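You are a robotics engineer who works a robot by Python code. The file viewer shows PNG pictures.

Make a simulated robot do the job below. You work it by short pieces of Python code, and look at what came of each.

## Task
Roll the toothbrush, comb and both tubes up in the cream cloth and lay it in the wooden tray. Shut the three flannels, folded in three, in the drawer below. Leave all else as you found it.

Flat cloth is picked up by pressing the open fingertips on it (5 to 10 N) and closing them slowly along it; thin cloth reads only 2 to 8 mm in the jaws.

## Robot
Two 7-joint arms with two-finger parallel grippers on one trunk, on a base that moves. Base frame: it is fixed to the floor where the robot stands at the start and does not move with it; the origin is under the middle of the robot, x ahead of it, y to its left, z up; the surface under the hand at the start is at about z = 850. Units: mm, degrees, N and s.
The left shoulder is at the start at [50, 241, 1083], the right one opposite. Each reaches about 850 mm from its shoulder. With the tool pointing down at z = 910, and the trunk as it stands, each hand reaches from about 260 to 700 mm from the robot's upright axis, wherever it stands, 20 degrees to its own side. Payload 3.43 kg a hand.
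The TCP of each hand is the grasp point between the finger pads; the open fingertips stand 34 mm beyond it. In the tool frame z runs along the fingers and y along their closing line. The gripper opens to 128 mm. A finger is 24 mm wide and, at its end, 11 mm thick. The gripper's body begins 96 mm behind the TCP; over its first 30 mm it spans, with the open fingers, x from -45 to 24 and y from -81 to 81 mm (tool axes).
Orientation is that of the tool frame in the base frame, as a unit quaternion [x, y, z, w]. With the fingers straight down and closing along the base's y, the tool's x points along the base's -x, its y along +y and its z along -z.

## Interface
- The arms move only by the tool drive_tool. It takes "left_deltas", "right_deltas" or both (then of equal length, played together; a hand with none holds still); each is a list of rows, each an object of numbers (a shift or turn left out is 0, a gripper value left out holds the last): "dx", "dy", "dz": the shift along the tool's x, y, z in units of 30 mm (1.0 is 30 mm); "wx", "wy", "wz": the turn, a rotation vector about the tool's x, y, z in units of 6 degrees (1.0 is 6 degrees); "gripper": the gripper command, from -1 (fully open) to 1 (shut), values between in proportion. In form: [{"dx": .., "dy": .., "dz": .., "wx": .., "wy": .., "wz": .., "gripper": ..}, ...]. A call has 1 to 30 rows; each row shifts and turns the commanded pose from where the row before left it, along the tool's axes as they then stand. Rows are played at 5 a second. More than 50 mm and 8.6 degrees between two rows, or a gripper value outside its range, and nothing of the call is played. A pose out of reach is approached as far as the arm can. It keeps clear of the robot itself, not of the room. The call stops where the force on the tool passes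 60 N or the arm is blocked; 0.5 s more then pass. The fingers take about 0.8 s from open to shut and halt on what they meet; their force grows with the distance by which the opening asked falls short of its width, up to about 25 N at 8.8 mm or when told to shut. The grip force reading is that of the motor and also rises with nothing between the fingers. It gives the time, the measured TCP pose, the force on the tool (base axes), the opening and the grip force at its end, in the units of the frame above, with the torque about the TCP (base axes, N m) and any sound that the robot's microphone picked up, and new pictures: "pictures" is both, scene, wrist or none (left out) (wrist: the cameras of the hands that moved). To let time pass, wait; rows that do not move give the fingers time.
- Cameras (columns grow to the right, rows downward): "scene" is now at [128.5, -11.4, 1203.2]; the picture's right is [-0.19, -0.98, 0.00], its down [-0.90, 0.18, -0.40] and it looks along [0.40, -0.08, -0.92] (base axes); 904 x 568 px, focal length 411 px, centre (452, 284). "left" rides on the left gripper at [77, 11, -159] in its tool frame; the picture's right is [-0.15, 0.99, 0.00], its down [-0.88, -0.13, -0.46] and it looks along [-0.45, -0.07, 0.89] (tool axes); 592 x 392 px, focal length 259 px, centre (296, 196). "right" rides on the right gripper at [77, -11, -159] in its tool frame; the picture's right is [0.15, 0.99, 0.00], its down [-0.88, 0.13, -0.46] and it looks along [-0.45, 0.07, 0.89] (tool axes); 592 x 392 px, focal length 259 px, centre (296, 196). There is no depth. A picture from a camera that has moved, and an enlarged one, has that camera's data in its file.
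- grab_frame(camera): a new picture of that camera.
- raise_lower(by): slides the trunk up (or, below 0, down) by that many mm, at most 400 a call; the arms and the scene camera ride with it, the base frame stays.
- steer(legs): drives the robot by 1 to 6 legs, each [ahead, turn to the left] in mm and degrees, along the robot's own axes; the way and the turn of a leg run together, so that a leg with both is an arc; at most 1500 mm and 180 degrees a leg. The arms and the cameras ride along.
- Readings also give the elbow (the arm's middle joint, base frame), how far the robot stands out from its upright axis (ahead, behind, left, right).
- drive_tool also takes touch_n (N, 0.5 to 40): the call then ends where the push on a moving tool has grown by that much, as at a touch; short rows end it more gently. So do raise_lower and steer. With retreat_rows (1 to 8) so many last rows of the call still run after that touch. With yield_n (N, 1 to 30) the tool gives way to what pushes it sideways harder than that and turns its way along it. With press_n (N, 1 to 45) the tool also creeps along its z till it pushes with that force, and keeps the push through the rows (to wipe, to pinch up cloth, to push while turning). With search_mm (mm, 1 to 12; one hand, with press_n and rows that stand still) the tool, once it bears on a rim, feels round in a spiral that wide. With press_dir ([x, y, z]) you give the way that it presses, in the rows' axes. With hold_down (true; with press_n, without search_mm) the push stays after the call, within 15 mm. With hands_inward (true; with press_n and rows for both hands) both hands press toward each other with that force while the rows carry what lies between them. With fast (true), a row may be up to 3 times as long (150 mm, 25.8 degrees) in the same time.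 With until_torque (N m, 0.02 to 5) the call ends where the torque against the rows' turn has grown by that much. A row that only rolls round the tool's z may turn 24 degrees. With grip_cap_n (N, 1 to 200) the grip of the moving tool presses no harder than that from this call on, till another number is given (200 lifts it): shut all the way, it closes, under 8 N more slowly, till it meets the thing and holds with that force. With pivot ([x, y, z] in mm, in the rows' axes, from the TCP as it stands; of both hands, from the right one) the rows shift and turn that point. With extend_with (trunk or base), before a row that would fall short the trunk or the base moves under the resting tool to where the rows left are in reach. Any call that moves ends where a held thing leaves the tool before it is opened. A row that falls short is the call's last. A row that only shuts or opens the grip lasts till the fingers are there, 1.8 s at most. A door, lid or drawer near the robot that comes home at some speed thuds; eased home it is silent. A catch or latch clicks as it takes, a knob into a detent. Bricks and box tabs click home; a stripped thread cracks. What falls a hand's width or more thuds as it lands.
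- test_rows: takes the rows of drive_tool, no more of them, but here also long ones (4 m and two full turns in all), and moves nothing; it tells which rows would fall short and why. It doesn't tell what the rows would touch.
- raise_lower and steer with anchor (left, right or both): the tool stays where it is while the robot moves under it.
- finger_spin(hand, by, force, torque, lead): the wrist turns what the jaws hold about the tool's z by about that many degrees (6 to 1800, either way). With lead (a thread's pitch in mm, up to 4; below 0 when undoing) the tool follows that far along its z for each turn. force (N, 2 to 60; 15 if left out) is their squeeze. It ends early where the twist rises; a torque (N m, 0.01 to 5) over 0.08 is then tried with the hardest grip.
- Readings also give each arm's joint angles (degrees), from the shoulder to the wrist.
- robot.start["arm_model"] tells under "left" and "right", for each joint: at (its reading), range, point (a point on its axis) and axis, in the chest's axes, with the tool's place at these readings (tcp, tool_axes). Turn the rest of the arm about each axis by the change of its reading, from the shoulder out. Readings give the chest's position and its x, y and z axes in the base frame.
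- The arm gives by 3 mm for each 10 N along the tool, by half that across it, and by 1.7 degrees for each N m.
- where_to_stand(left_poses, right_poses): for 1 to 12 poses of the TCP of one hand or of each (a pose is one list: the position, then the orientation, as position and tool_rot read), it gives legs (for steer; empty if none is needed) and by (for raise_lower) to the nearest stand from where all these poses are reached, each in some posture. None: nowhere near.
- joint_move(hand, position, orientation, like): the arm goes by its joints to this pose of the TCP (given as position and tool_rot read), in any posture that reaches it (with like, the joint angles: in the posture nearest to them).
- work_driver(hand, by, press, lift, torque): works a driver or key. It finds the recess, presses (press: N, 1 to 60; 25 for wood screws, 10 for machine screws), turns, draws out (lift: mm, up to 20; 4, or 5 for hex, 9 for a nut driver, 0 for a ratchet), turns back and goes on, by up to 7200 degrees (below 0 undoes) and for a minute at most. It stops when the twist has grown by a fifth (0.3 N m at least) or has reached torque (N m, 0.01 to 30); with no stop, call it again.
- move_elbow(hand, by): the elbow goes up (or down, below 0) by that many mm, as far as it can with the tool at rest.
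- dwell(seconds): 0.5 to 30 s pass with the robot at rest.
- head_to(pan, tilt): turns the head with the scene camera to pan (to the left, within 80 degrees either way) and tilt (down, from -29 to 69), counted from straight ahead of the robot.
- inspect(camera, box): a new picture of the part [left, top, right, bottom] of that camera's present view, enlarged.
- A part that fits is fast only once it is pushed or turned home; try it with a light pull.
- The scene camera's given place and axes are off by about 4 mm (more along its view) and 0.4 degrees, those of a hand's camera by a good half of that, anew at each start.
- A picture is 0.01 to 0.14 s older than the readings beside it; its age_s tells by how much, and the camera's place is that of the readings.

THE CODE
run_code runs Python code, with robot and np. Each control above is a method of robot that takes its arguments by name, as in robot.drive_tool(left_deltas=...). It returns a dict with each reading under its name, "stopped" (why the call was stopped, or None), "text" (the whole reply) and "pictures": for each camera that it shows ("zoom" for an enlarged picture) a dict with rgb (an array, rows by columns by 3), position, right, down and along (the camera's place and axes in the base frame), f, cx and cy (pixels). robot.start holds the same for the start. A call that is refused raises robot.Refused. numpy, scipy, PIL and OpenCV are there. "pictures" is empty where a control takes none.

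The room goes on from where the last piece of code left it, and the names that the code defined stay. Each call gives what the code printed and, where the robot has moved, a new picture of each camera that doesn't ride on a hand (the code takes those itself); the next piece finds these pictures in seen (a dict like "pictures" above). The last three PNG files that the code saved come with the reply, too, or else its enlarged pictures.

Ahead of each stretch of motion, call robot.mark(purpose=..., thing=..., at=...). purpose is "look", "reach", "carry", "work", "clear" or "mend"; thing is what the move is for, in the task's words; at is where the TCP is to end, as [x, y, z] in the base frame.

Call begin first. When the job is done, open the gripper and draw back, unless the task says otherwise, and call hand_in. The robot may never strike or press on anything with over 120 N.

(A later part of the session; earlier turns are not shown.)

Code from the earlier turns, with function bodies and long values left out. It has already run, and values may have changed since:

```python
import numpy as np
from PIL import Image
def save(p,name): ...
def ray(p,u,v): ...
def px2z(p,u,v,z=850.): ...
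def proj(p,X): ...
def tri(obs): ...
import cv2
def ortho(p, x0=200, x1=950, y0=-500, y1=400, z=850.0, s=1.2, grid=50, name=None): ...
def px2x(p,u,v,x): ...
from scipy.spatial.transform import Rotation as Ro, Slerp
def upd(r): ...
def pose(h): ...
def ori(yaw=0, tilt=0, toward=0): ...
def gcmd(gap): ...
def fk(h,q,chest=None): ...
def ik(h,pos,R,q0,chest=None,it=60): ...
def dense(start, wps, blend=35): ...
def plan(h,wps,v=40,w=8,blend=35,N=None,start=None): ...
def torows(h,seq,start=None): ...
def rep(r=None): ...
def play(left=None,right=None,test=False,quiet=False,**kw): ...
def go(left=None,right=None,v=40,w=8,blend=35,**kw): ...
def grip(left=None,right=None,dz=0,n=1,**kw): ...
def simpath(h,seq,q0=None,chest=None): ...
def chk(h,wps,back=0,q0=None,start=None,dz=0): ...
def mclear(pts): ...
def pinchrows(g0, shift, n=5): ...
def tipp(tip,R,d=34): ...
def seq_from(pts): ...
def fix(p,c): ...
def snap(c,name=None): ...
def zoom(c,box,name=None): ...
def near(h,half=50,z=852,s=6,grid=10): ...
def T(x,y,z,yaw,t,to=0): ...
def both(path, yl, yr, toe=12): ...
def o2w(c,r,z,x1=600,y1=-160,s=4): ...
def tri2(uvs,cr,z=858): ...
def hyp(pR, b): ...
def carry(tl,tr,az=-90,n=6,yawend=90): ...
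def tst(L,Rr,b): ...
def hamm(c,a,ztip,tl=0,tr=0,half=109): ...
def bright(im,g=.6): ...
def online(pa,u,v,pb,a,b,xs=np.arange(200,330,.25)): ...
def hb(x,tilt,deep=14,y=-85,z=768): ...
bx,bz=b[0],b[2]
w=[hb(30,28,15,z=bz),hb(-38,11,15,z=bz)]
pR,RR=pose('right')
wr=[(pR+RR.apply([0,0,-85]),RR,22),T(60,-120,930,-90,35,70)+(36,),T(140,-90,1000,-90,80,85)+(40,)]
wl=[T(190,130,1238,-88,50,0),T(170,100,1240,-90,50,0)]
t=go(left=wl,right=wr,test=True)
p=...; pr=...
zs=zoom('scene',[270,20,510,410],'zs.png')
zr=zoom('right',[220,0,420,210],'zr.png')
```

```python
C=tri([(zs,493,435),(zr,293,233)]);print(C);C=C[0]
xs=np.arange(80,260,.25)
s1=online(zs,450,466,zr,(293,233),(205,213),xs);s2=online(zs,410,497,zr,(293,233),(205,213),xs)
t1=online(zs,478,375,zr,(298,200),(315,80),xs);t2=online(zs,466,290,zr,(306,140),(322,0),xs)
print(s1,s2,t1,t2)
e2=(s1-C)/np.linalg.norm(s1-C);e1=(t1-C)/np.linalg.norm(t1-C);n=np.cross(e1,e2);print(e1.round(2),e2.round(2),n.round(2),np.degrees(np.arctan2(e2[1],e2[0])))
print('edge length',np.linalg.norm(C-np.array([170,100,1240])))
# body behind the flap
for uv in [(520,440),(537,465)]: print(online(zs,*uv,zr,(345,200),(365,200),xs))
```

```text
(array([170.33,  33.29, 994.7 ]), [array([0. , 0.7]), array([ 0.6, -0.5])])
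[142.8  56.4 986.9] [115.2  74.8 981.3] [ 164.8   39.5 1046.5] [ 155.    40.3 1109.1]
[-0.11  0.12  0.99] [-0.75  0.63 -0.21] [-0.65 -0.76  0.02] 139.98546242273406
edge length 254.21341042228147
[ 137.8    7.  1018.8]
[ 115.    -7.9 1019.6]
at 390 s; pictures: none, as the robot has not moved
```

```python
wl=[T(170,75,1240,-145,50,-55)]
wr=[T(110,-45,1008,-95,84,85)+(26,)]
print(chk('right',wr),chk('left',wl))
t=go(left=wl,right=wr,test=True)
if 'every row' in t:
    go(left=wl,right=wr,v=25,w=5)
    p=snap('scene');zs=zoom('scene',[320,220,520,420],'zs.png');zr=zoom('right',[196,30,396,200],'zr.png')
```

```text
{'err': np.float64(0.0), 'clear': 709, 'q': array([ 57.,  52., -59., 117., -49.,  33., -55.]), 'elb': array([ -86., -551.,  976.]), 'qmin': array([ 57.,  52., -59., 112., -49.,  33., -61.]), 'qmax': array([ 57.,  54., -55., 117., -46.,  40., -55.])} {'err': np.float64(0.0), 'clear': 343, 'q': array([123.,  52., -70.,  88., 119., -85., -93.]), 'elb': array([ -92.,  395., 1196.]), 'qmin': array([123.,  43., -82.,  88.,  93., -95., -93.]), 'qmax': array([139.,  53., -70., 103., 119., -83., -33.])}
8 rows: every row is in reach
t 392.8 stopped: None | base [-312.5, -76.5, -0.0] chest z 1077.5
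  left [ 154.6   96.1 1261.2] z [ 0.44 -0.62 -0.64] yaw -145.6 F [-1.2, 0.5, -2.8] gap 5.2 gf 3.3 elb [-90.0, 395.0, 1194.0] q [121.9, 51.5, -68.0, 88.4, 117.8, -85.2, -92.2]
  right [ 107.7  -78.6 1011.2] z [ 0.08  0.99 -0.11] yaw -94.6 F [-1.4, -1.4, -2.0] gap 25.7 gf 0.0 elb [-85.0, -550.0, 974.0] q [57.1, 51.3, -58.1, 116.4, -48.8, 33.7, -55.0]
  machine clearance 345
  >> left joints allow a turn about the tool's z of: [80.0, -290.0]
  >> right joints allow a turn about the tool's z of: [310.0, -130.0]
at 395 s; pictures: scene, zs.png, zr.png
```

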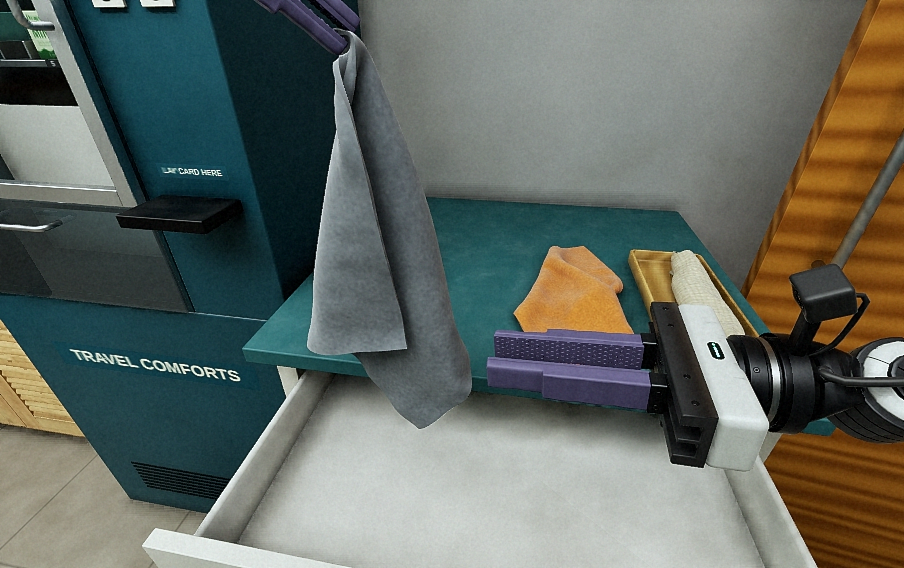

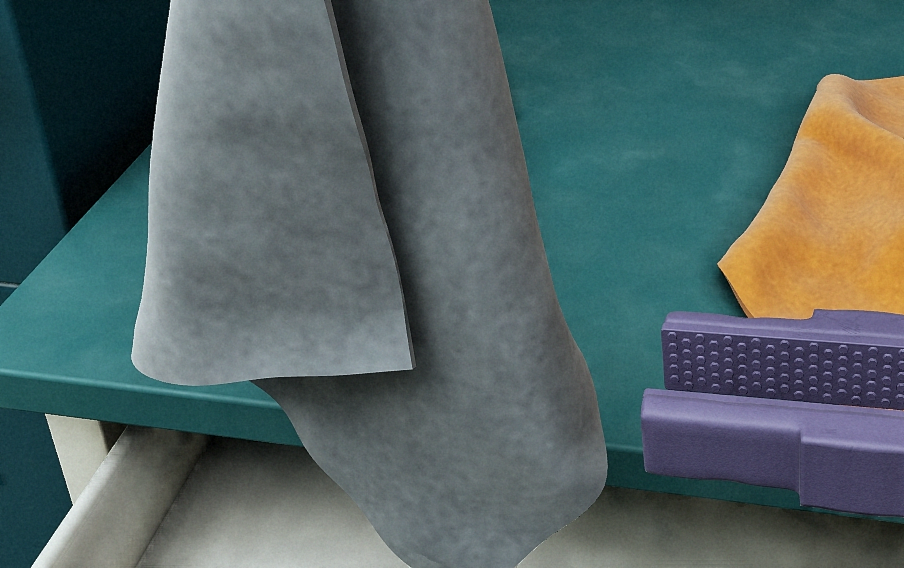

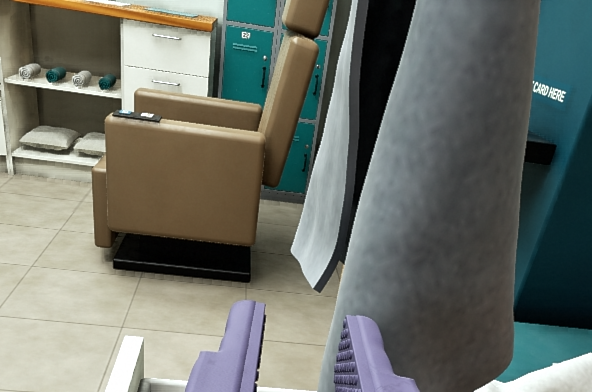

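```python
zs2=zoom('scene',[320,220,520,420],'zs.png');zr2=zoom('right',[196,30,396,200],'zr.png')
C=tri([(zs,413,368),(zr,317,291)]);print(C);C=C[0]
xs=np.arange(60,220,.25)
print('top',online(zs,400,270,zr,(343,250),(350,200),xs),online(zs,378,185,zr,(351,190),(353,140),xs),online(zs,350,90,zr,(352,120),(356,60),xs))
print('side',online(zs,330,374,zr,(317,291),(293,252),xs))
print('body',online(zs,575,345,zr,(420,200),(430,300),xs))
print(np.array(proj(zr,[120,20,1000])),np.array(proj(zr,[130,0,1000])),np.array(proj(zr,[115,0,1000])))
```

```text
(array([125.81,  33.64, 990.99]), [array([0.3, 2.8]), array([ 1.3, -1.4])])
top [ 134.2   38.2 1024.9] [ 130.8   41.8 1058.5] [ 126.5   46.1 1092.2]
side [120.2  60.1 990.5]
body [182.5 -11.4 961.6]
[311.66 282.85] [339.02 304.91] [304.04 301.42]
at 395 s; pictures: zs.png, zr.png
```

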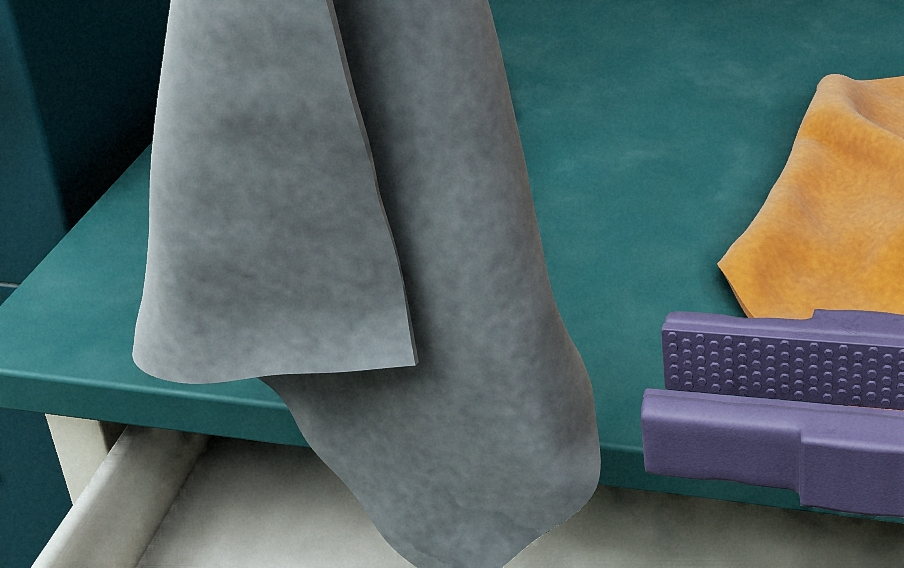

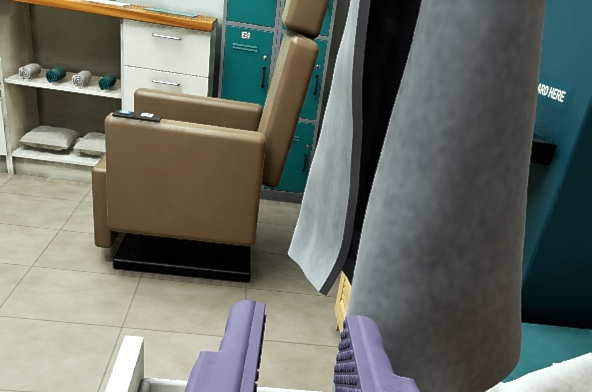

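```python
wr=[T(119,10,1009,-95,85,85)+(28,),T(126,56,1008,-95,86,85)+(28,)]
go(right=wr,v=16,blend=10)
zs=zoom('scene',[320,220,520,420],'zs.png');zr=zoom('right',[196,70,396,240],'zr.png')
```

```text
t 397.1 stopped: None | base [-312.5, -76.5, -0.0] chest z 1077.9
  left [ 154.7   96.4 1261.1] z [ 0.44 -0.62 -0.64] yaw -145.4 F [-1.0, 0.6, -2.9] gap 5.2 gf 3.4 elb [-90.0, 395.0, 1194.0] q [121.9, 51.5, -68.1, 88.6, 117.8, -85.2, -92.1]
  right [ 122.9   22.6 1010.6] z [ 0.09  0.99 -0.07] yaw -95.2 F [-1.4, -0.3, -0.3] gap 28.8 gf 0.0 elb [-21.0, -482.0, 977.0] q [66.1, 35.2, -70.8, 109.6, -59.7, 21.3, -46.5]
  machine clearance 345
  >> right joints allow a turn about the tool's z of: [330.0, -130.0]
at 399 s; pictures: scene, zs.png, zr.png
```

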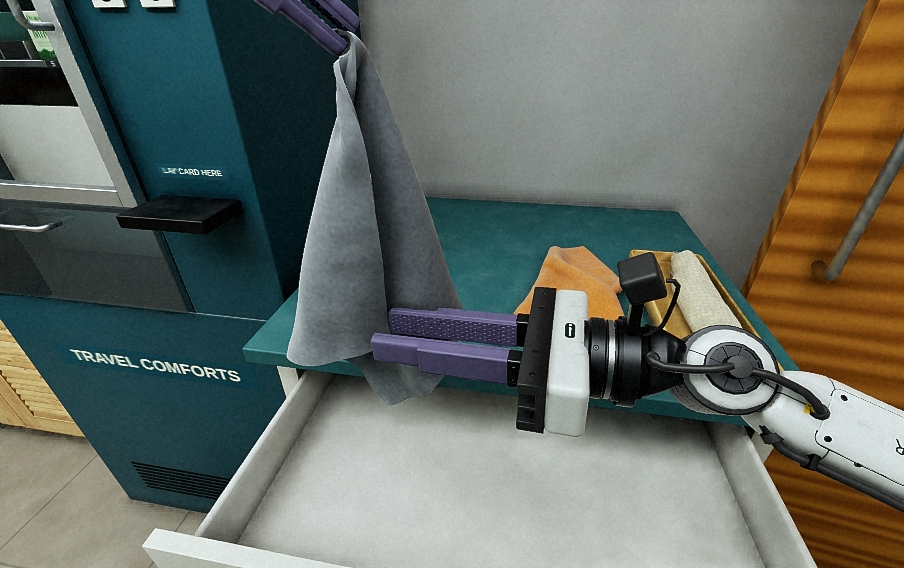

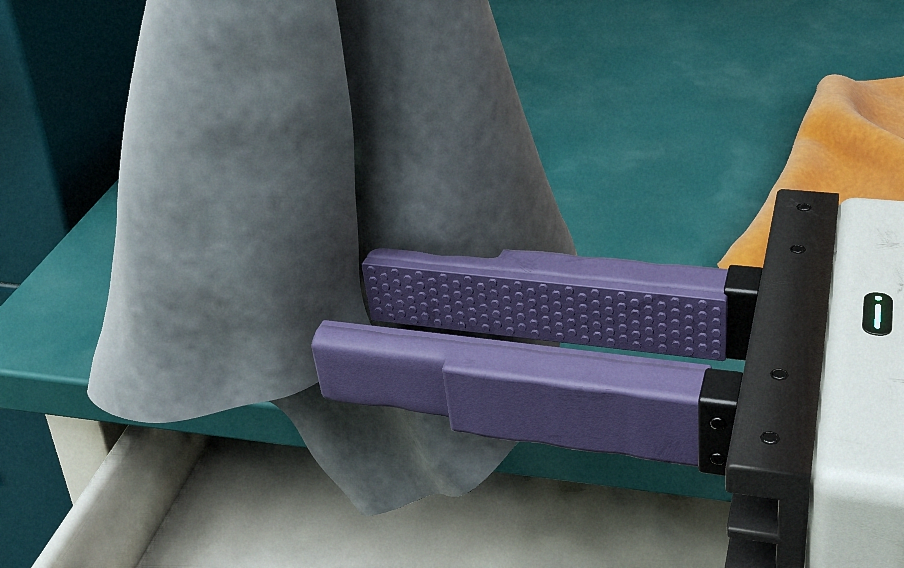

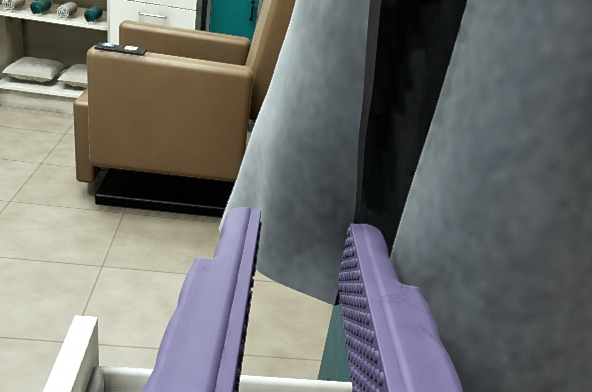

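```python
robot.mark(purpose="mend",thing="grey flannel, second corner",at=[130,-3,1010])
go(right=[T(128,40,1008,-95,86,85)+(30,),T(133,30,1008,-95,86,85)+(32,)],v=10,blend=5)
zs=zoom('scene',[320,220,520,420],'zs.png');zr=zoom('right',[196,70,396,240],'zr.png')
```

```text
t 400.5 stopped: None | base [-312.5, -76.5, -0.0] chest z 1077.9
  left [ 154.6   96.3 1261.3] z [ 0.44 -0.62 -0.64] yaw -145.4 F [-1.0, 0.5, -3.0] gap 5.2 gf 3.6 elb [-90.0, 395.0, 1194.0] q [121.9, 51.5, -68.1, 88.5, 117.8, -85.2, -92.1]
  right [ 129.8   -4.1 1010.6] z [ 0.09  0.99 -0.07] yaw -95.2 F [-2.0, -1.2, -1.0] gap 31.9 gf 0.1 elb [-35.0, -497.0, 969.0] q [62.9, 38.3, -66.2, 109.6, -56.2, 25.9, -50.6]
  machine clearance 345
  >> right joints allow a turn about the tool's z of: [330.0, -130.0]
at 402 s; pictures: scene, zs.png, zr.png
```

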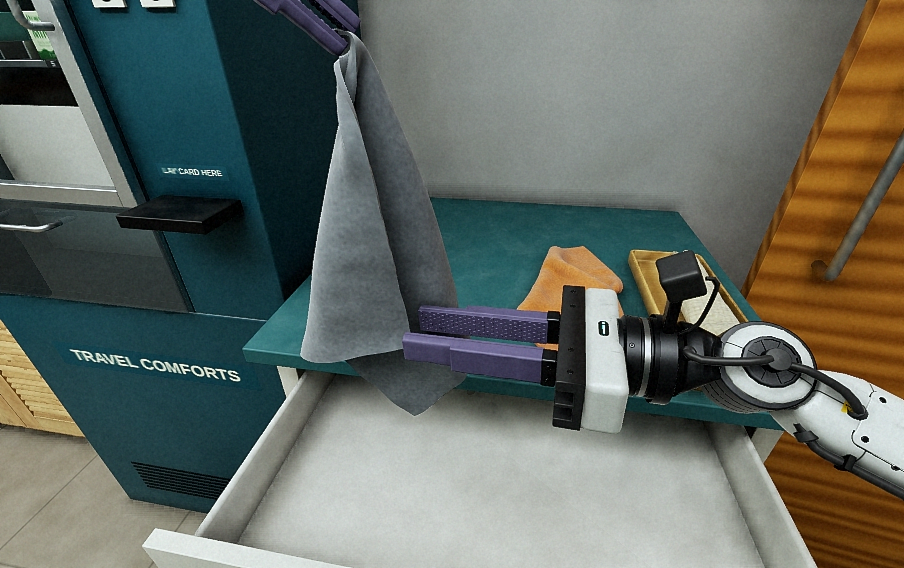

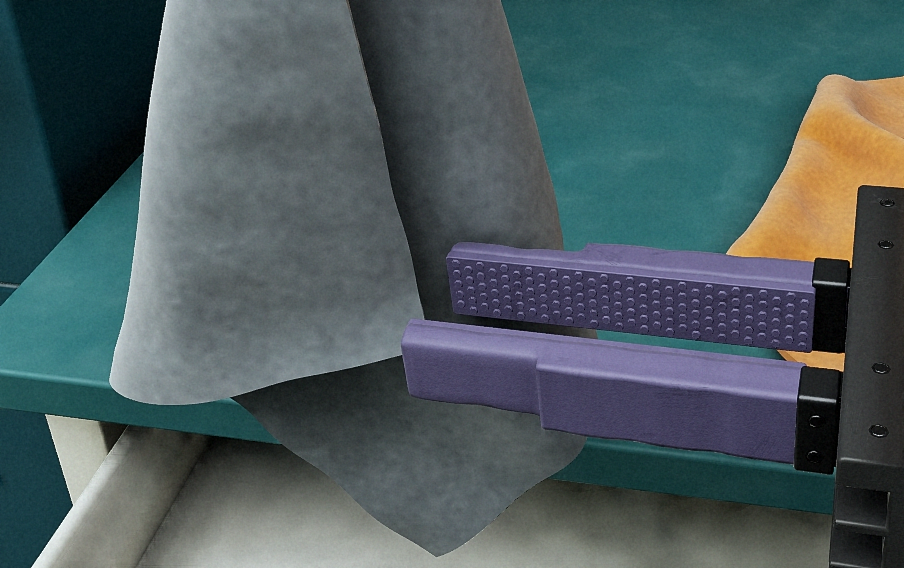

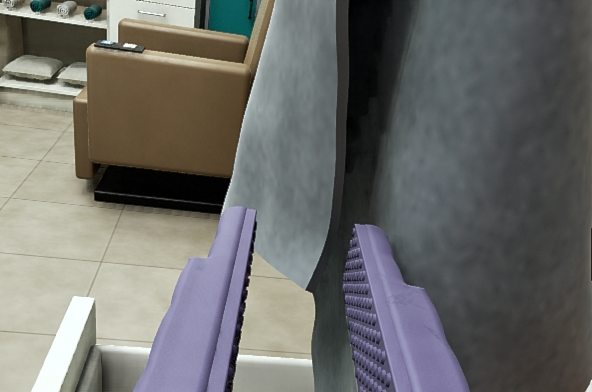

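```python
robot.mark(purpose="reach",thing="grey flannel, second corner",at=[137,23,1011])
go(right=[T(140,57,1009,-95,86,85)+(32,)],v=10,blend=5,quiet=True)
zr=zoom('right',[196,70,396,240],'zr0.png')
grip(right=0,n=2)
zs=zoom('scene',[320,220,520,420],'zs.png');zr=zoom('right',[196,70,396,240],'zr.png')
```

```text
t 405.8 stopped: None | base [-312.5, -76.5, -0.0] chest z 1077.9
  left [ 154.6   96.3 1261.3] z [ 0.44 -0.62 -0.64] yaw -145.4 F [-0.8, 0.6, -2.8] gap 5.2 gf 3.4 elb [-90.0, 395.0, 1194.0] q [121.9, 51.5, -68.1, 88.5, 117.8, -85.2, -92.1]
  right [ 137.1   22.5 1010.9] z [ 0.09  0.99 -0.07] yaw -95.1 F [-0.8, -0.3, -2.6] gap 3.1 gf 24.4 elb [-19.0, -475.0, 970.0] q [64.6, 33.6, -68.3, 106.2, -57.9, 24.2, -48.8]
  machine clearance 345
  >> right joints allow a turn about the tool's z of: [320.0, -130.0]
at 407 s; pictures: scene, zr0.png, zs.png, zr.png
```

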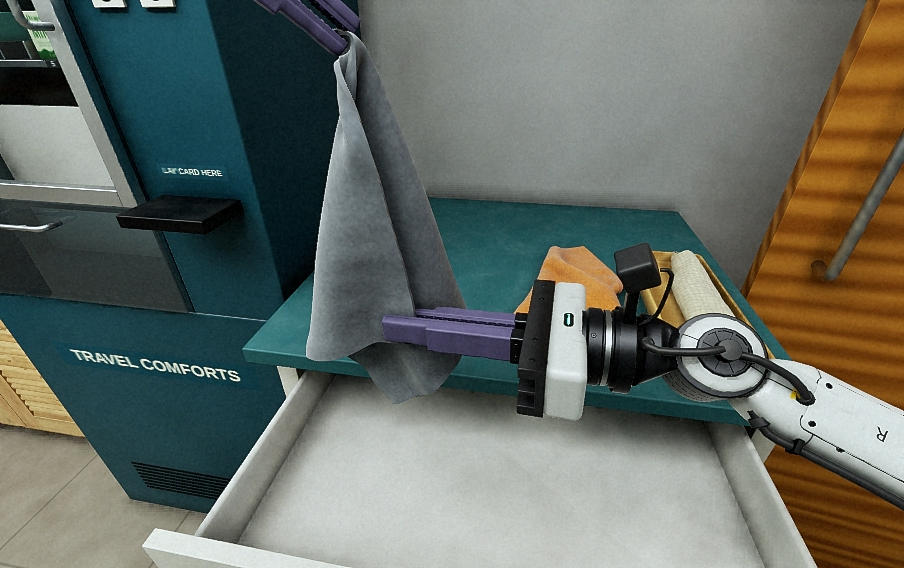

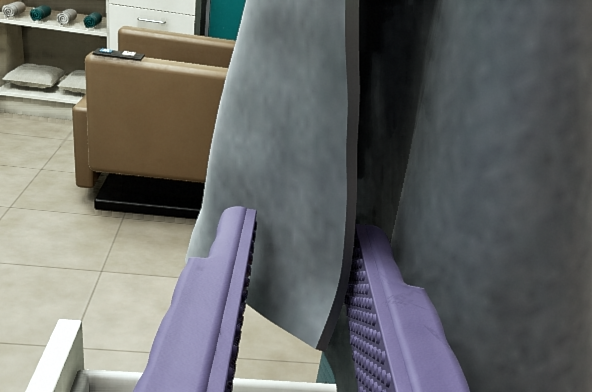

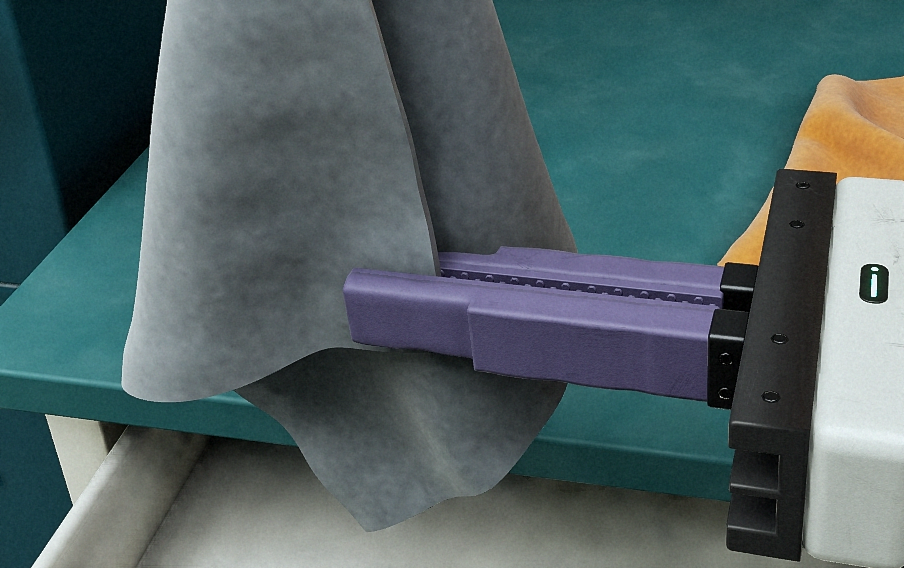

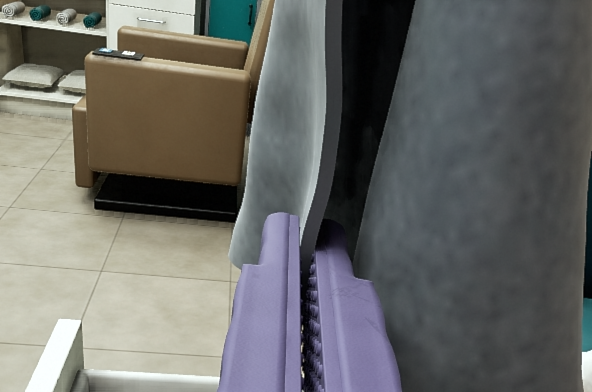

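```python
def tipof(h): p_,R_=pose(h);return p_+R_.apply([0,0,34])
def spread(tl,tr,RL1,RR1,n=6,sag=6):
    a0,b0=tipof('left'),tipof('right');tl=np.array(tl,float);tr=np.array(tr,float)
    m0,m1=(a0+b0)/2,(tl+tr)/2;d0,d1=a0-b0,tl-tr;l0,l1=np.linalg.norm(d0),np.linalg.norm(d1)
    rv=Ro.align_vectors([d1/l1],[d0/l0])[0].as_rotvec()
    sL=Slerp([0,1],Ro.concatenate([pose('left')[1],RL1]));sR=Slerp([0,1],Ro.concatenate([pose('right')[1],RR1]))
    L=[];Rr=[]
    for k in np.linspace(0,1,n+1)[1:]:
        m=m0+(m1-m0)*k;d=Ro.from_rotvec(rv*k).apply(d0/l0)*(l0+(l1-l0)*k-sag*np.sin(np.pi*k))
        L.append((tipp(m+d/2,sL(k)),sL(k)));Rr.append((tipp(m-d/2,sR(k)),sR(k)))
    return L,Rr
def ease(L,Rr,n):
    # both hands on one clock: resample the way-point lists to n rows
    out={}
    k=np.linspace(0,1,n+1)[1:];k=.5*k+.5*(1-np.cos(np.pi*k))/2
    for h,w in(('left',L),('right',Rr)):
        if w is None: continue
        w=[pose(h)]+list(w);u=np.linspace(0,1,len(w));P=np.array([x[0] for x in w]);sl=Slerp(u,Ro.concatenate([x[1] for x in w]))
        out[h]=[(np.array([np.interp(t,u,P[:,i]) for i in range(3)]),sl(min(t,1)),None) for t in k]
    return out
print(tipof('left'),tipof('right'))
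L,Rr=spread((190,52,1022),(190,-181,1034),ori(-90,10,0),ori(-90,10,0))
S=ease(L,Rr,16)
t=play(**S,test=True)
if 'every row' in t:
    robot.mark(purpose="work",thing="grey flannel",at=[184,-181,1067])
    play(**S)
    upd(robot.head_to(pan=0,tilt=45))
    p=snap('scene','s.png');pl=snap('left','l.png');pr=snap('right','r.png')
```

```text
[ 169.73   75.1  1239.44] [ 140.11   56.29 1008.68]
16 rows: every row is in reach
t 410.3 stopped: None | base [-312.5, -76.5, -0.0] chest z 1078.8
  left [ 183.8   51.4 1055.3] z [ 0.17 -0.   -0.99] yaw -90.2 F [0.1, 0.6, -1.2] gap 5.0 gf 2.8 elb [-17.0, 296.0, 1216.0] q [119.4, 28.8, -93.1, 86.8, 106.8, -97.2, -31.5]
  right [ 184.1 -180.3 1067.8] z [ 0.17 -0.   -0.98] yaw -89.7 F [-1.2, -0.1, -0.2] gap 3.1 gf 25.3 elb [-10.0, -426.0, 1221.0] q [119.4, 24.0, -91.2, 83.0, -73.2, 98.7, -30.3]
  machine clearance 354
  >> left joints allow a turn about the tool's z of: [140.0, -220.0]
  >> right joints allow a turn about the tool's z of: [220.0, -140.0]
at 413 s; pictures: scene, s.png, l.png, r.png
```

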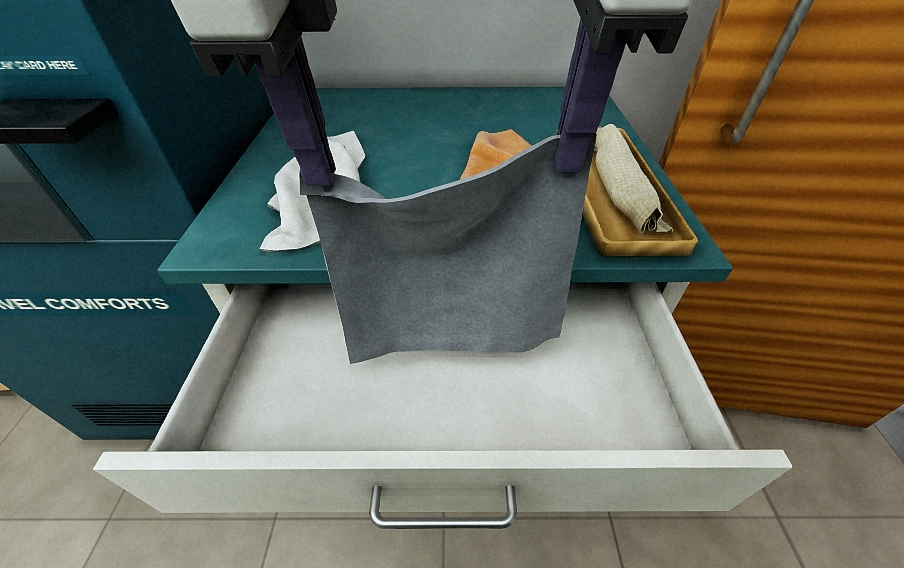

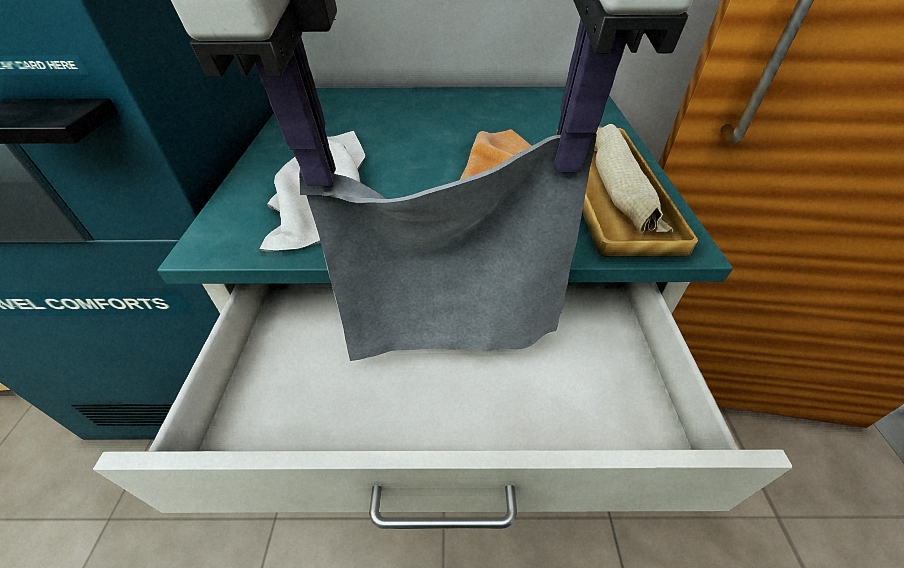

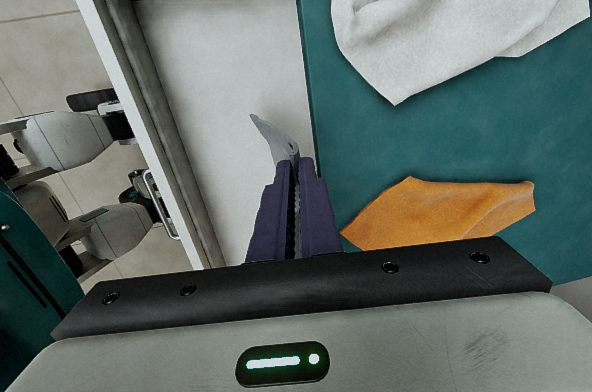

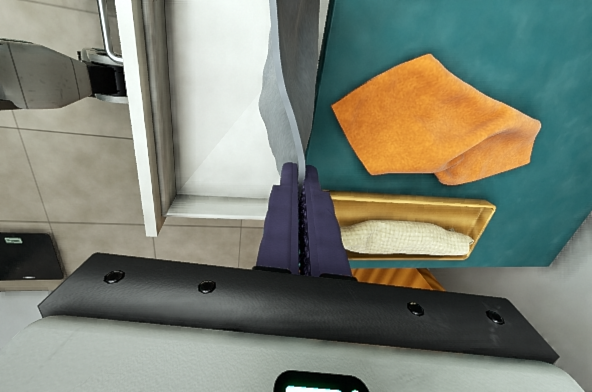

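```python
p=snap('scene');pl=snap('left');pr=snap('right')
zs=zoom('scene',[280,110,620,390],'zs.png');zl=zoom('left',[200,80,380,200],'zl.png');zr=zoom('right',[100,130,340,260],'zr.png')
print('BL',tri([(p,349,361),(pl,251,116)]))
for x in(170,180,190):print(x,px2x(p,557,331,x).round(),px2x(p,450,350,x).round(),px2x(p,349,361,x).round())
for zz in(725,735,745): print(zz,'floor corner R cam',px2z(pr,178,196,zz).round(),'scene wall line',px2z(p,690,449,zz).round(),px2z(p,202,450,zz).round())
print('wall top',px2z(pr,168,214,805).round(),px2z(p,728,449,805).round())
```

```text
BL (array([157.56,  62.16, 763.19]), [array([ 1.5, -0.8]), array([-0.9, -1. ])])
170 [ 170. -209.  809.] [170. -71. 769.] [170.  70. 743.]
180 [ 180. -213.  797.] [180. -71. 755.] [180.  74. 728.]
190 [ 190. -217.  784.] [190. -71. 741.] [190.  79. 714.]
725 floor corner R cam [  25. -374.  725.] scene wall line [  53. -366.  725.] [ 53. 233. 725.]
735 floor corner R cam [  28. -368.  735.] scene wall line [  49. -360.  735.] [ 48. 227. 735.]
745 floor corner R cam [  30. -363.  745.] scene wall line [  44. -355.  745.] [ 44. 221. 745.]
wall top [  26. -367.  805.] [  19. -359.  805.]
at 413 s; pictures: zs.png, zl.png, zr.png
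```

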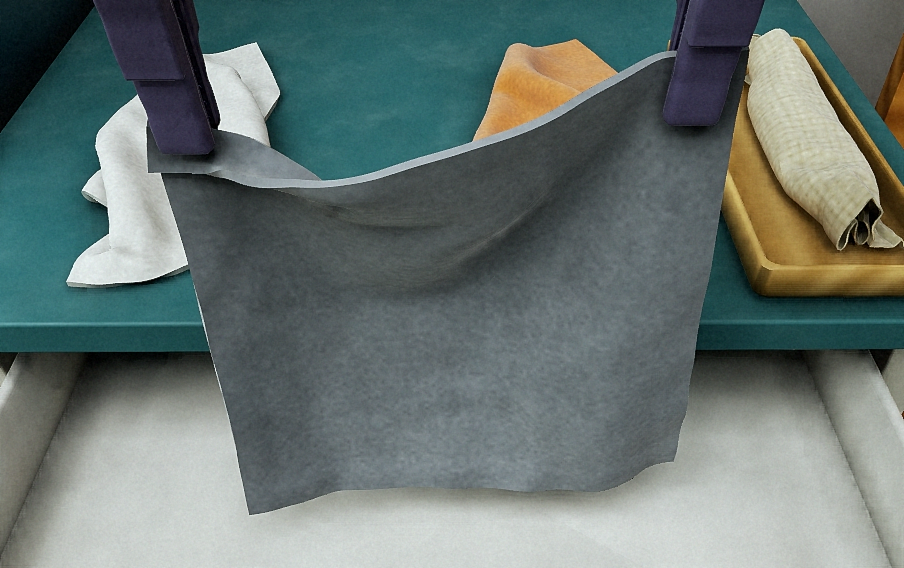

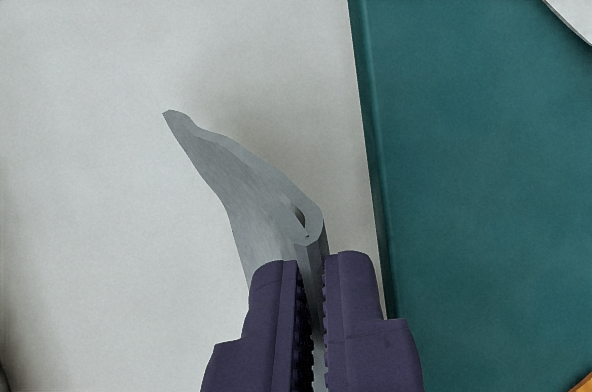

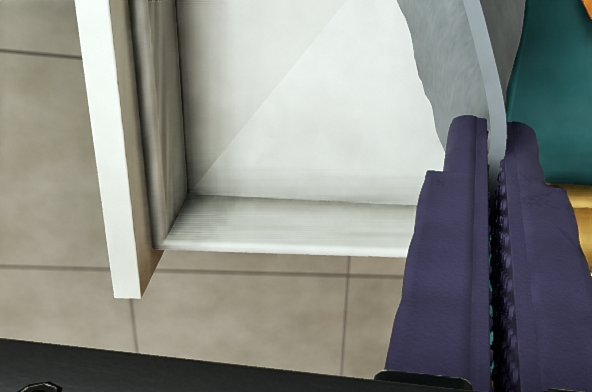

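```python
from scipy.optimize import minimize
import time
def simfold(path,Lb=22,Lf=258,ds=4.,th=4.5,mu=.5,step=4.,th0=None):
    # path: (x, z above floor, tilt deg toward +x) of the fingertips; quasi-static heavy strip
    N=int(round(Lf/ds));B=Lb**3;P=np.array(path,float)
    s=np.r_[0,np.cumsum(np.linalg.norm(np.diff(P[:,:2],axis=0),axis=1)+1e-3)]
    ss=np.unique(np.r_[np.arange(0,s[-1],step),s]);Q=np.array([np.interp(ss,s,P[:,k]) for k in range(3)]).T
    a=np.zeros(N) if th0 is None else th0.copy();far=np.abs(np.subtract.outer(np.arange(N),np.arange(N)))>3
    I,J=np.where(np.triu(far));kf=60.;kc=60.
    def X(a,q): return q[0]+ds*np.cumsum(np.sin(a)),q[1]-ds*np.cumsum(np.cos(a))
    x0,z0=X(a,Q[0]);out=[];D=np.hypot(th,ds/2)
    for q,sv in zip(Q,ss):
        fn=kf*ds*np.maximum(th/2-z0,0);a0=np.radians(q[2])
        d0=np.hypot(x0[I]-x0[J],z0[I]-z0[J]);m=d0<D+9;i,j=I[m],J[m]
        fc=kc*np.maximum(D-d0[m],0);r0=x0[i]-x0[j]
        def E(a):
            x,z=X(a,q);da=np.diff(np.r_[a0,a]);e=B/(2*ds)*(da@da)+ds*z.sum()
            pen=np.maximum(th/2-z,0);e+=kf*ds/2*(pen@pen);gz=ds-kf*ds*pen
            u=x-x0;r=np.sqrt(u*u+.01);e+=mu*(fn@r)+.004*(u@u+(z-z0)@(z-z0));gx=mu*fn*u/r+.008*u;gz=gz+.008*(z-z0)
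            if len(i):
                dx,dz=x[i]-x[j],z[i]-z[j];d=np.hypot(dx,dz);c=np.maximum(D-d,0);e+=kc/2*(c@c)
                u=dx-r0;r=np.sqrt(u*u+.01);e+=.4*(fc@r);fx=-kc*c*dx/d+.4*fc*u/r;fz=-kc*c*dz/d
                gx=gx+np.bincount(i,fx,N)-np.bincount(j,fx,N);gz=gz+np.bincount(i,fz,N)-np.bincount(j,fz,N)
            g=B/ds*(da-np.r_[da[1:],0])+ds*(np.cos(a)*np.cumsum(gx[::-1])[::-1]+np.sin(a)*np.cumsum(gz[::-1])[::-1])
            return e,g
        if out:  # first guess: keep the old nodes where they were
            w=np.clip(1-np.arange(1,N+1)/14,0,1);xx=np.r_[q[0],x0+w*(q[0]-qp[0])];zz=np.r_[q[1],z0+w*(q[1]-qp[1])]
            a=a+((np.arctan2(np.diff(xx),-np.diff(zz))-a+np.pi)%(2*np.pi)-np.pi)
        a=minimize(E,a,jac=True,method='L-BFGS-B',options=dict(maxiter=600,maxcor=25,ftol=1e-12)).x
        x0,z0=X(a,q);qp=q
        out.append((np.r_[q[0],x0],np.r_[q[1],z0],bool(np.any(np.abs(s-sv)<1e-9))))
    return out
def draw(outs,name='sim.png',sc=2.2):
    ims=[]
    for lab,o in outs:
        im=np.full((600,380,3),255,np.uint8)
        for x in range(-20,140,20): cv2.line(im,(int((x+30)*sc),0),(int((x+30)*sc),600),(225,225,225));cv2.putText(im,str(x),(int((x+30)*sc),598),0,.35,(0,0,0))
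        ks=[f for f in o if f[2]]
        for n_,(x,z,_) in enumerate(ks):
            cv2.polylines(im,[np.c_[(x+30)*sc,585-z*sc].astype(np.int32)],False,(200,0,0) if n_==len(ks)-1 else (90,120,220),2 if n_==len(ks)-1 else 1)
        cv2.putText(im,lab,(5,15),0,.5,(0,0,0));ims.append(im)
    Image.fromarray(np.hstack(ims)).save(name)
t0=time.time();outs=[]
path=[(-5,264,0),(25,250,0),(92,176,0),(60,160,0),(0,90,0),(30,70,0),(68,32,0)]
for Lb in(14,20,26): outs.append((f'Lb {Lb}',simfold(path,Lb)))
draw(outs);print(time.time()-t0)
```

```text
3.018679141998291
at 413 s; pictures: sim.png
```

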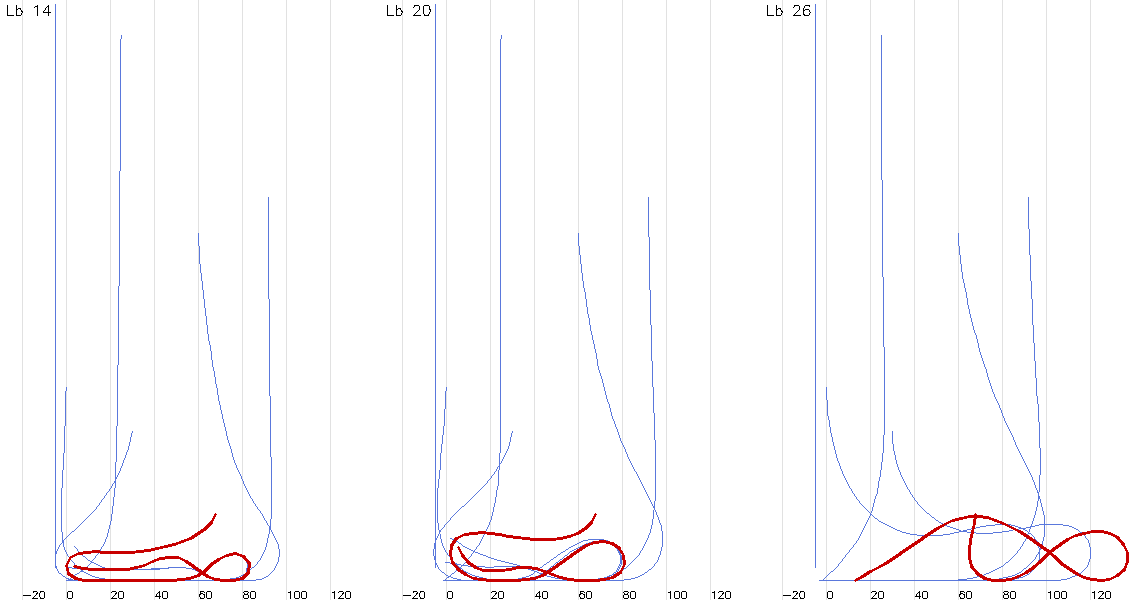

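```python
def simfold(path,Lb=22,Lf=258,ds=4.,th=4.5,mu=.5,step=3.,th0=None,release=True):
    N=int(round(Lf/ds));B=Lb**3;P=np.array(path,float)
    s=np.r_[0,np.cumsum(np.linalg.norm(np.diff(P[:,:2],axis=0),axis=1)+1e-3)]
    ss=np.unique(np.r_[np.arange(0,s[-1],step),s]);Q=np.array([np.interp(ss,s,P[:,k]) for k in range(3)]).T
    a=np.zeros(N);I,J=np.where(np.triu(np.ones((N,N)),5));kf=30.;kc=40.
    def X(a,q): return q[0]+ds*np.cumsum(np.sin(a)),q[1]-ds*np.cumsum(np.cos(a))
    x0,z0=X(a,Q[0]);out=[]
    for q,sv in zip(Q,ss):
        fn=kf*ds*np.maximum(th/2-z0,0);a0=np.radians(q[2])
        wv=1-np.abs(x0[I]-x0[J])/ds;m=(wv>0)&(z0[I]-z0[J]<25);i,j,wv=I[m],J[m],wv[m]
        fc=kc*wv*np.maximum(th-(z0[i]-z0[j]),0);r0=x0[i]-x0[j]
        def E(a):
            x,z=X(a,q);da=np.diff(np.r_[a0,a]);e=B/(2*ds)*(da@da)+ds*z.sum()
            pen=np.maximum(th/2-z,0);e+=kf*ds/2*(pen@pen);gz=ds-kf*ds*pen
            u=x-x0;r=np.sqrt(u*u+.01);e+=mu*(fn@r)+.004*(u@u+(z-z0)@(z-z0));gx=mu*fn*u/r+.008*u;gz=gz+.008*(z-z0)
            if len(i):
                c=np.maximum(th-(z[i]-z[j]),0);e+=kc/2*(wv*c@c)
                u=x[i]-x[j]-r0;r=np.sqrt(u*u+.01);e+=.7*(fc@r);fx=.7*fc*u/r;fz=-kc*c*wv
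                gx=gx+np.bincount(i,fx,N)-np.bincount(j,fx,N);gz=gz+np.bincount(i,fz,N)-np.bincount(j,fz,N)
            g=B/ds*(da-np.r_[da[1:],0])+ds*(np.cos(a)*np.cumsum(gx[::-1])[::-1]+np.sin(a)*np.cumsum(gz[::-1])[::-1])
            return e,g
        a=minimize(E,a,jac=True,method='L-BFGS-B',bounds=np.c_[a-.3,a+.3],options=dict(maxiter=900,maxcor=25,ftol=1e-13)).x
        x0,z0=X(a,q)
        out.append((np.r_[q[0],x0],np.r_[q[1],z0],bool(np.any(np.abs(s-sv)<1e-9))))
    return out
t0=time.time();outs=[]
path=[(-5,264,0),(25,250,0),(92,176,0),(60,160,0),(0,90,0),(30,70,0),(68,32,0)]
for Lb in(14,20,26): outs.append((f'Lb {Lb}',simfold(path,Lb)))
draw(outs);print(time.time()-t0)
```

```text
4.03542423248291
at 413 s; pictures: sim.png
```

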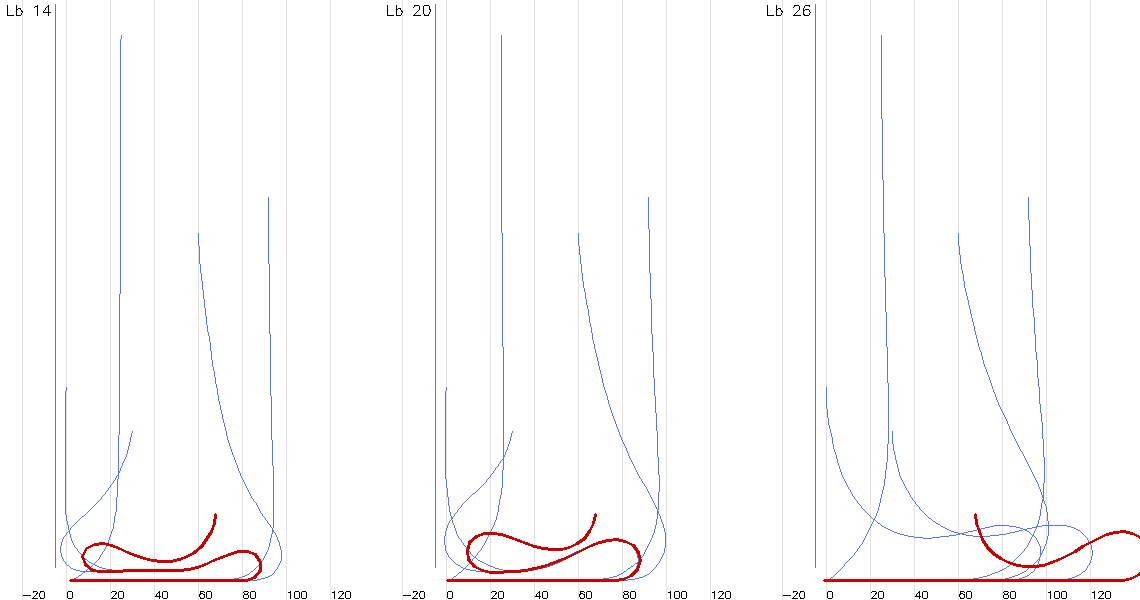

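```python
outs=[]
path=[(-8,264,-10),(25,250,-10),(92,174,-10),(60,158,-10),(-4,92,-15),(-4,74,-40),(30,58,-45),(70,30,-45)]
for Lb in(16,21,26,30): outs.append((f'Lb {Lb}',simfold(path,Lb)))
draw(outs)
```

```text
at 413 s; pictures: sim.png
```

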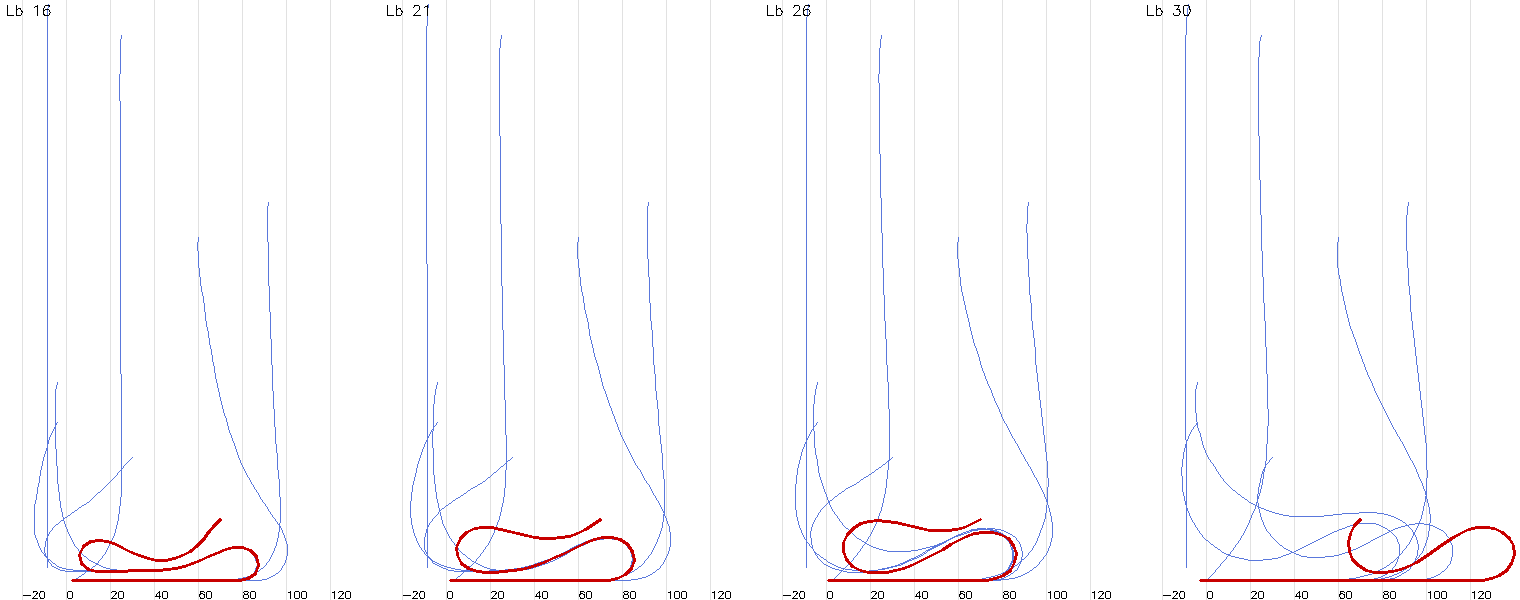

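```python
FZ=735
def two(x,z,tilt,yl,yr,dzl=0): # tilt >0: fingers point away from me
    return T(x,yl,z+dzl,-90,tilt,0),T(x,yr,z,-90,tilt,0)
def stroke(pts,yl,yr,v=12,w=5,blend=10,dzl=0,**kw):
    W=[two(x,z,t,yl,yr,dzl) for x,z,t in pts]
    return go(left=[w_[0] for w_ in W],right=[w_[1] for w_ in W],v=v,w=w,blend=blend,**kw)
YL,YR=197,-46
def dirB(x0,path): return [(x0+x,FZ+z,t) for x,z,t in path]
PB=[(25,250,-10),(94,172,-10),(60,156,-10),(-3,92,-15),(-3,74,-38),(30,58,-36),(70,30,-22)]
t=stroke([(62,1012,-8)]+dirB(42,PB),YL,YR,v=25,test=True)
if 'every row' in t:
    robot.mark(purpose="carry",thing="grey flannel into drawer",at=[67,-46,1046])
    stroke([(62,1012,-8)],YL,YR,v=18)
    p=snap('scene','s.png');pl=snap('left','l.png');pr=snap('right','r.png')
```

```text
28 rows: every row is in reach
t 415.9 stopped: None | base [-312.5, -76.5, -0.0] chest z 1078.0
  left [  66.   196.8 1046.3] z [-0.14  0.01 -0.99] yaw -89.9 F [0.4, -1.3, -1.8] gap 4.9 gf 3.0 elb [-102.0, 403.0, 1196.0] q [127.5, 53.9, -100.8, 102.0, 121.9, -109.9, -38.6]
  right [  67.4  -45.8 1045.9] z [-0.13 -0.   -0.99] yaw -90.3 F [0.6, 0.5, -1.9] gap 3.1 gf 25.2 elb [12.0, -327.0, 1220.0] q [116.9, 5.2, -87.1, 78.8, -56.8, 101.8, -12.0]
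  machine clearance 316
  >> left joints allow a turn about the tool's z of: [130.0, -220.0]
  >> right joints allow a turn about the tool's z of: [220.0, -160.0]
at 418 s; pictures: scene, s.png, l.png, r.png
```

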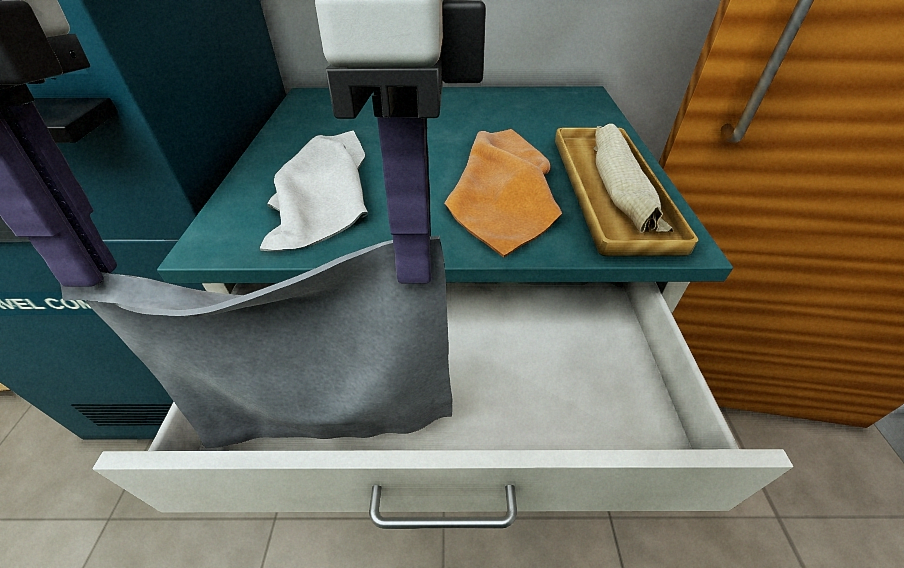

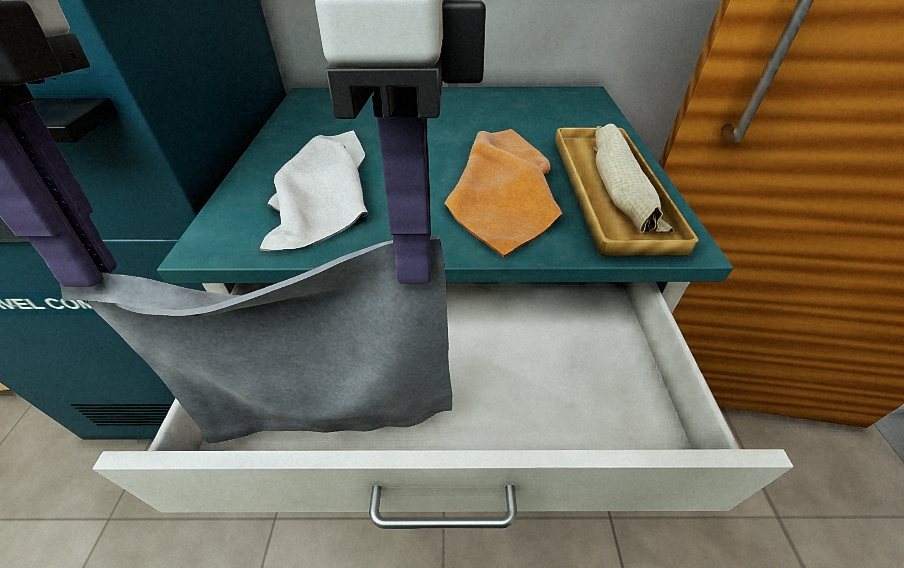

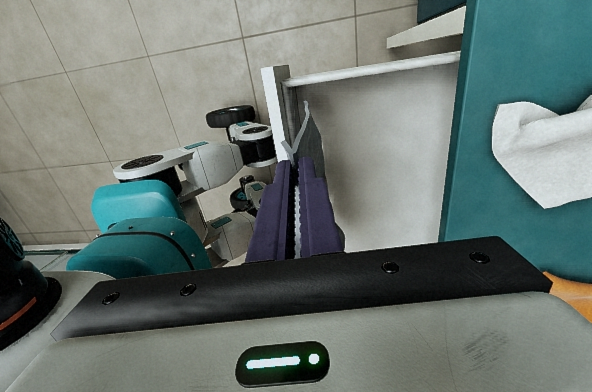

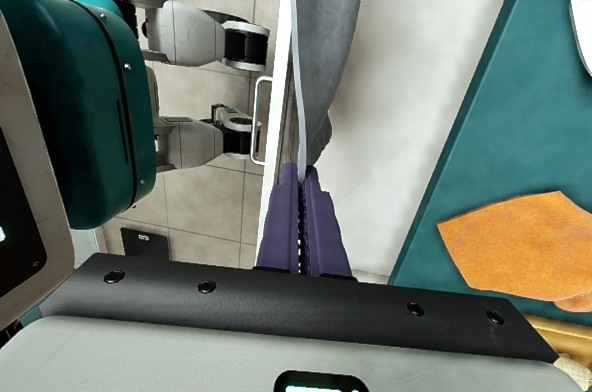

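```python
p=snap('scene');pl=snap('left');pr=snap('right')
zs=zoom('scene',[150,330,480,470],'zs.png');zl=zoom('left',[250,60,400,180],'zl.png');zr=zoom('right',[250,60,400,190],'zr.png')
print(tri([(p,206,442),(pl,306,101)]),tri([(p,452,410),(pr,331,133)]))
for zz in (745,755): print([px2z(p,*uv,zz).round() for uv in[(206,442),(320,432),(452,410)]])
```

```text
(array([ 46.7 , 214.82, 755.4 ]), [array([-2.3,  1.9]), array([1.5, 0.9])]) (array([ 91.38, -69.49, 745.76]), [array([-3.5,  1.8]), array([0.5, 2.8])])
[array([ 54., 219., 745.]), array([ 66.,  86., 745.]), array([ 94., -74., 745.])]
[array([ 49., 213., 755.]), array([ 61.,  83., 755.]), array([ 89., -74., 755.])]
at 420 s; pictures: zs.png, zl.png, zr.png
```

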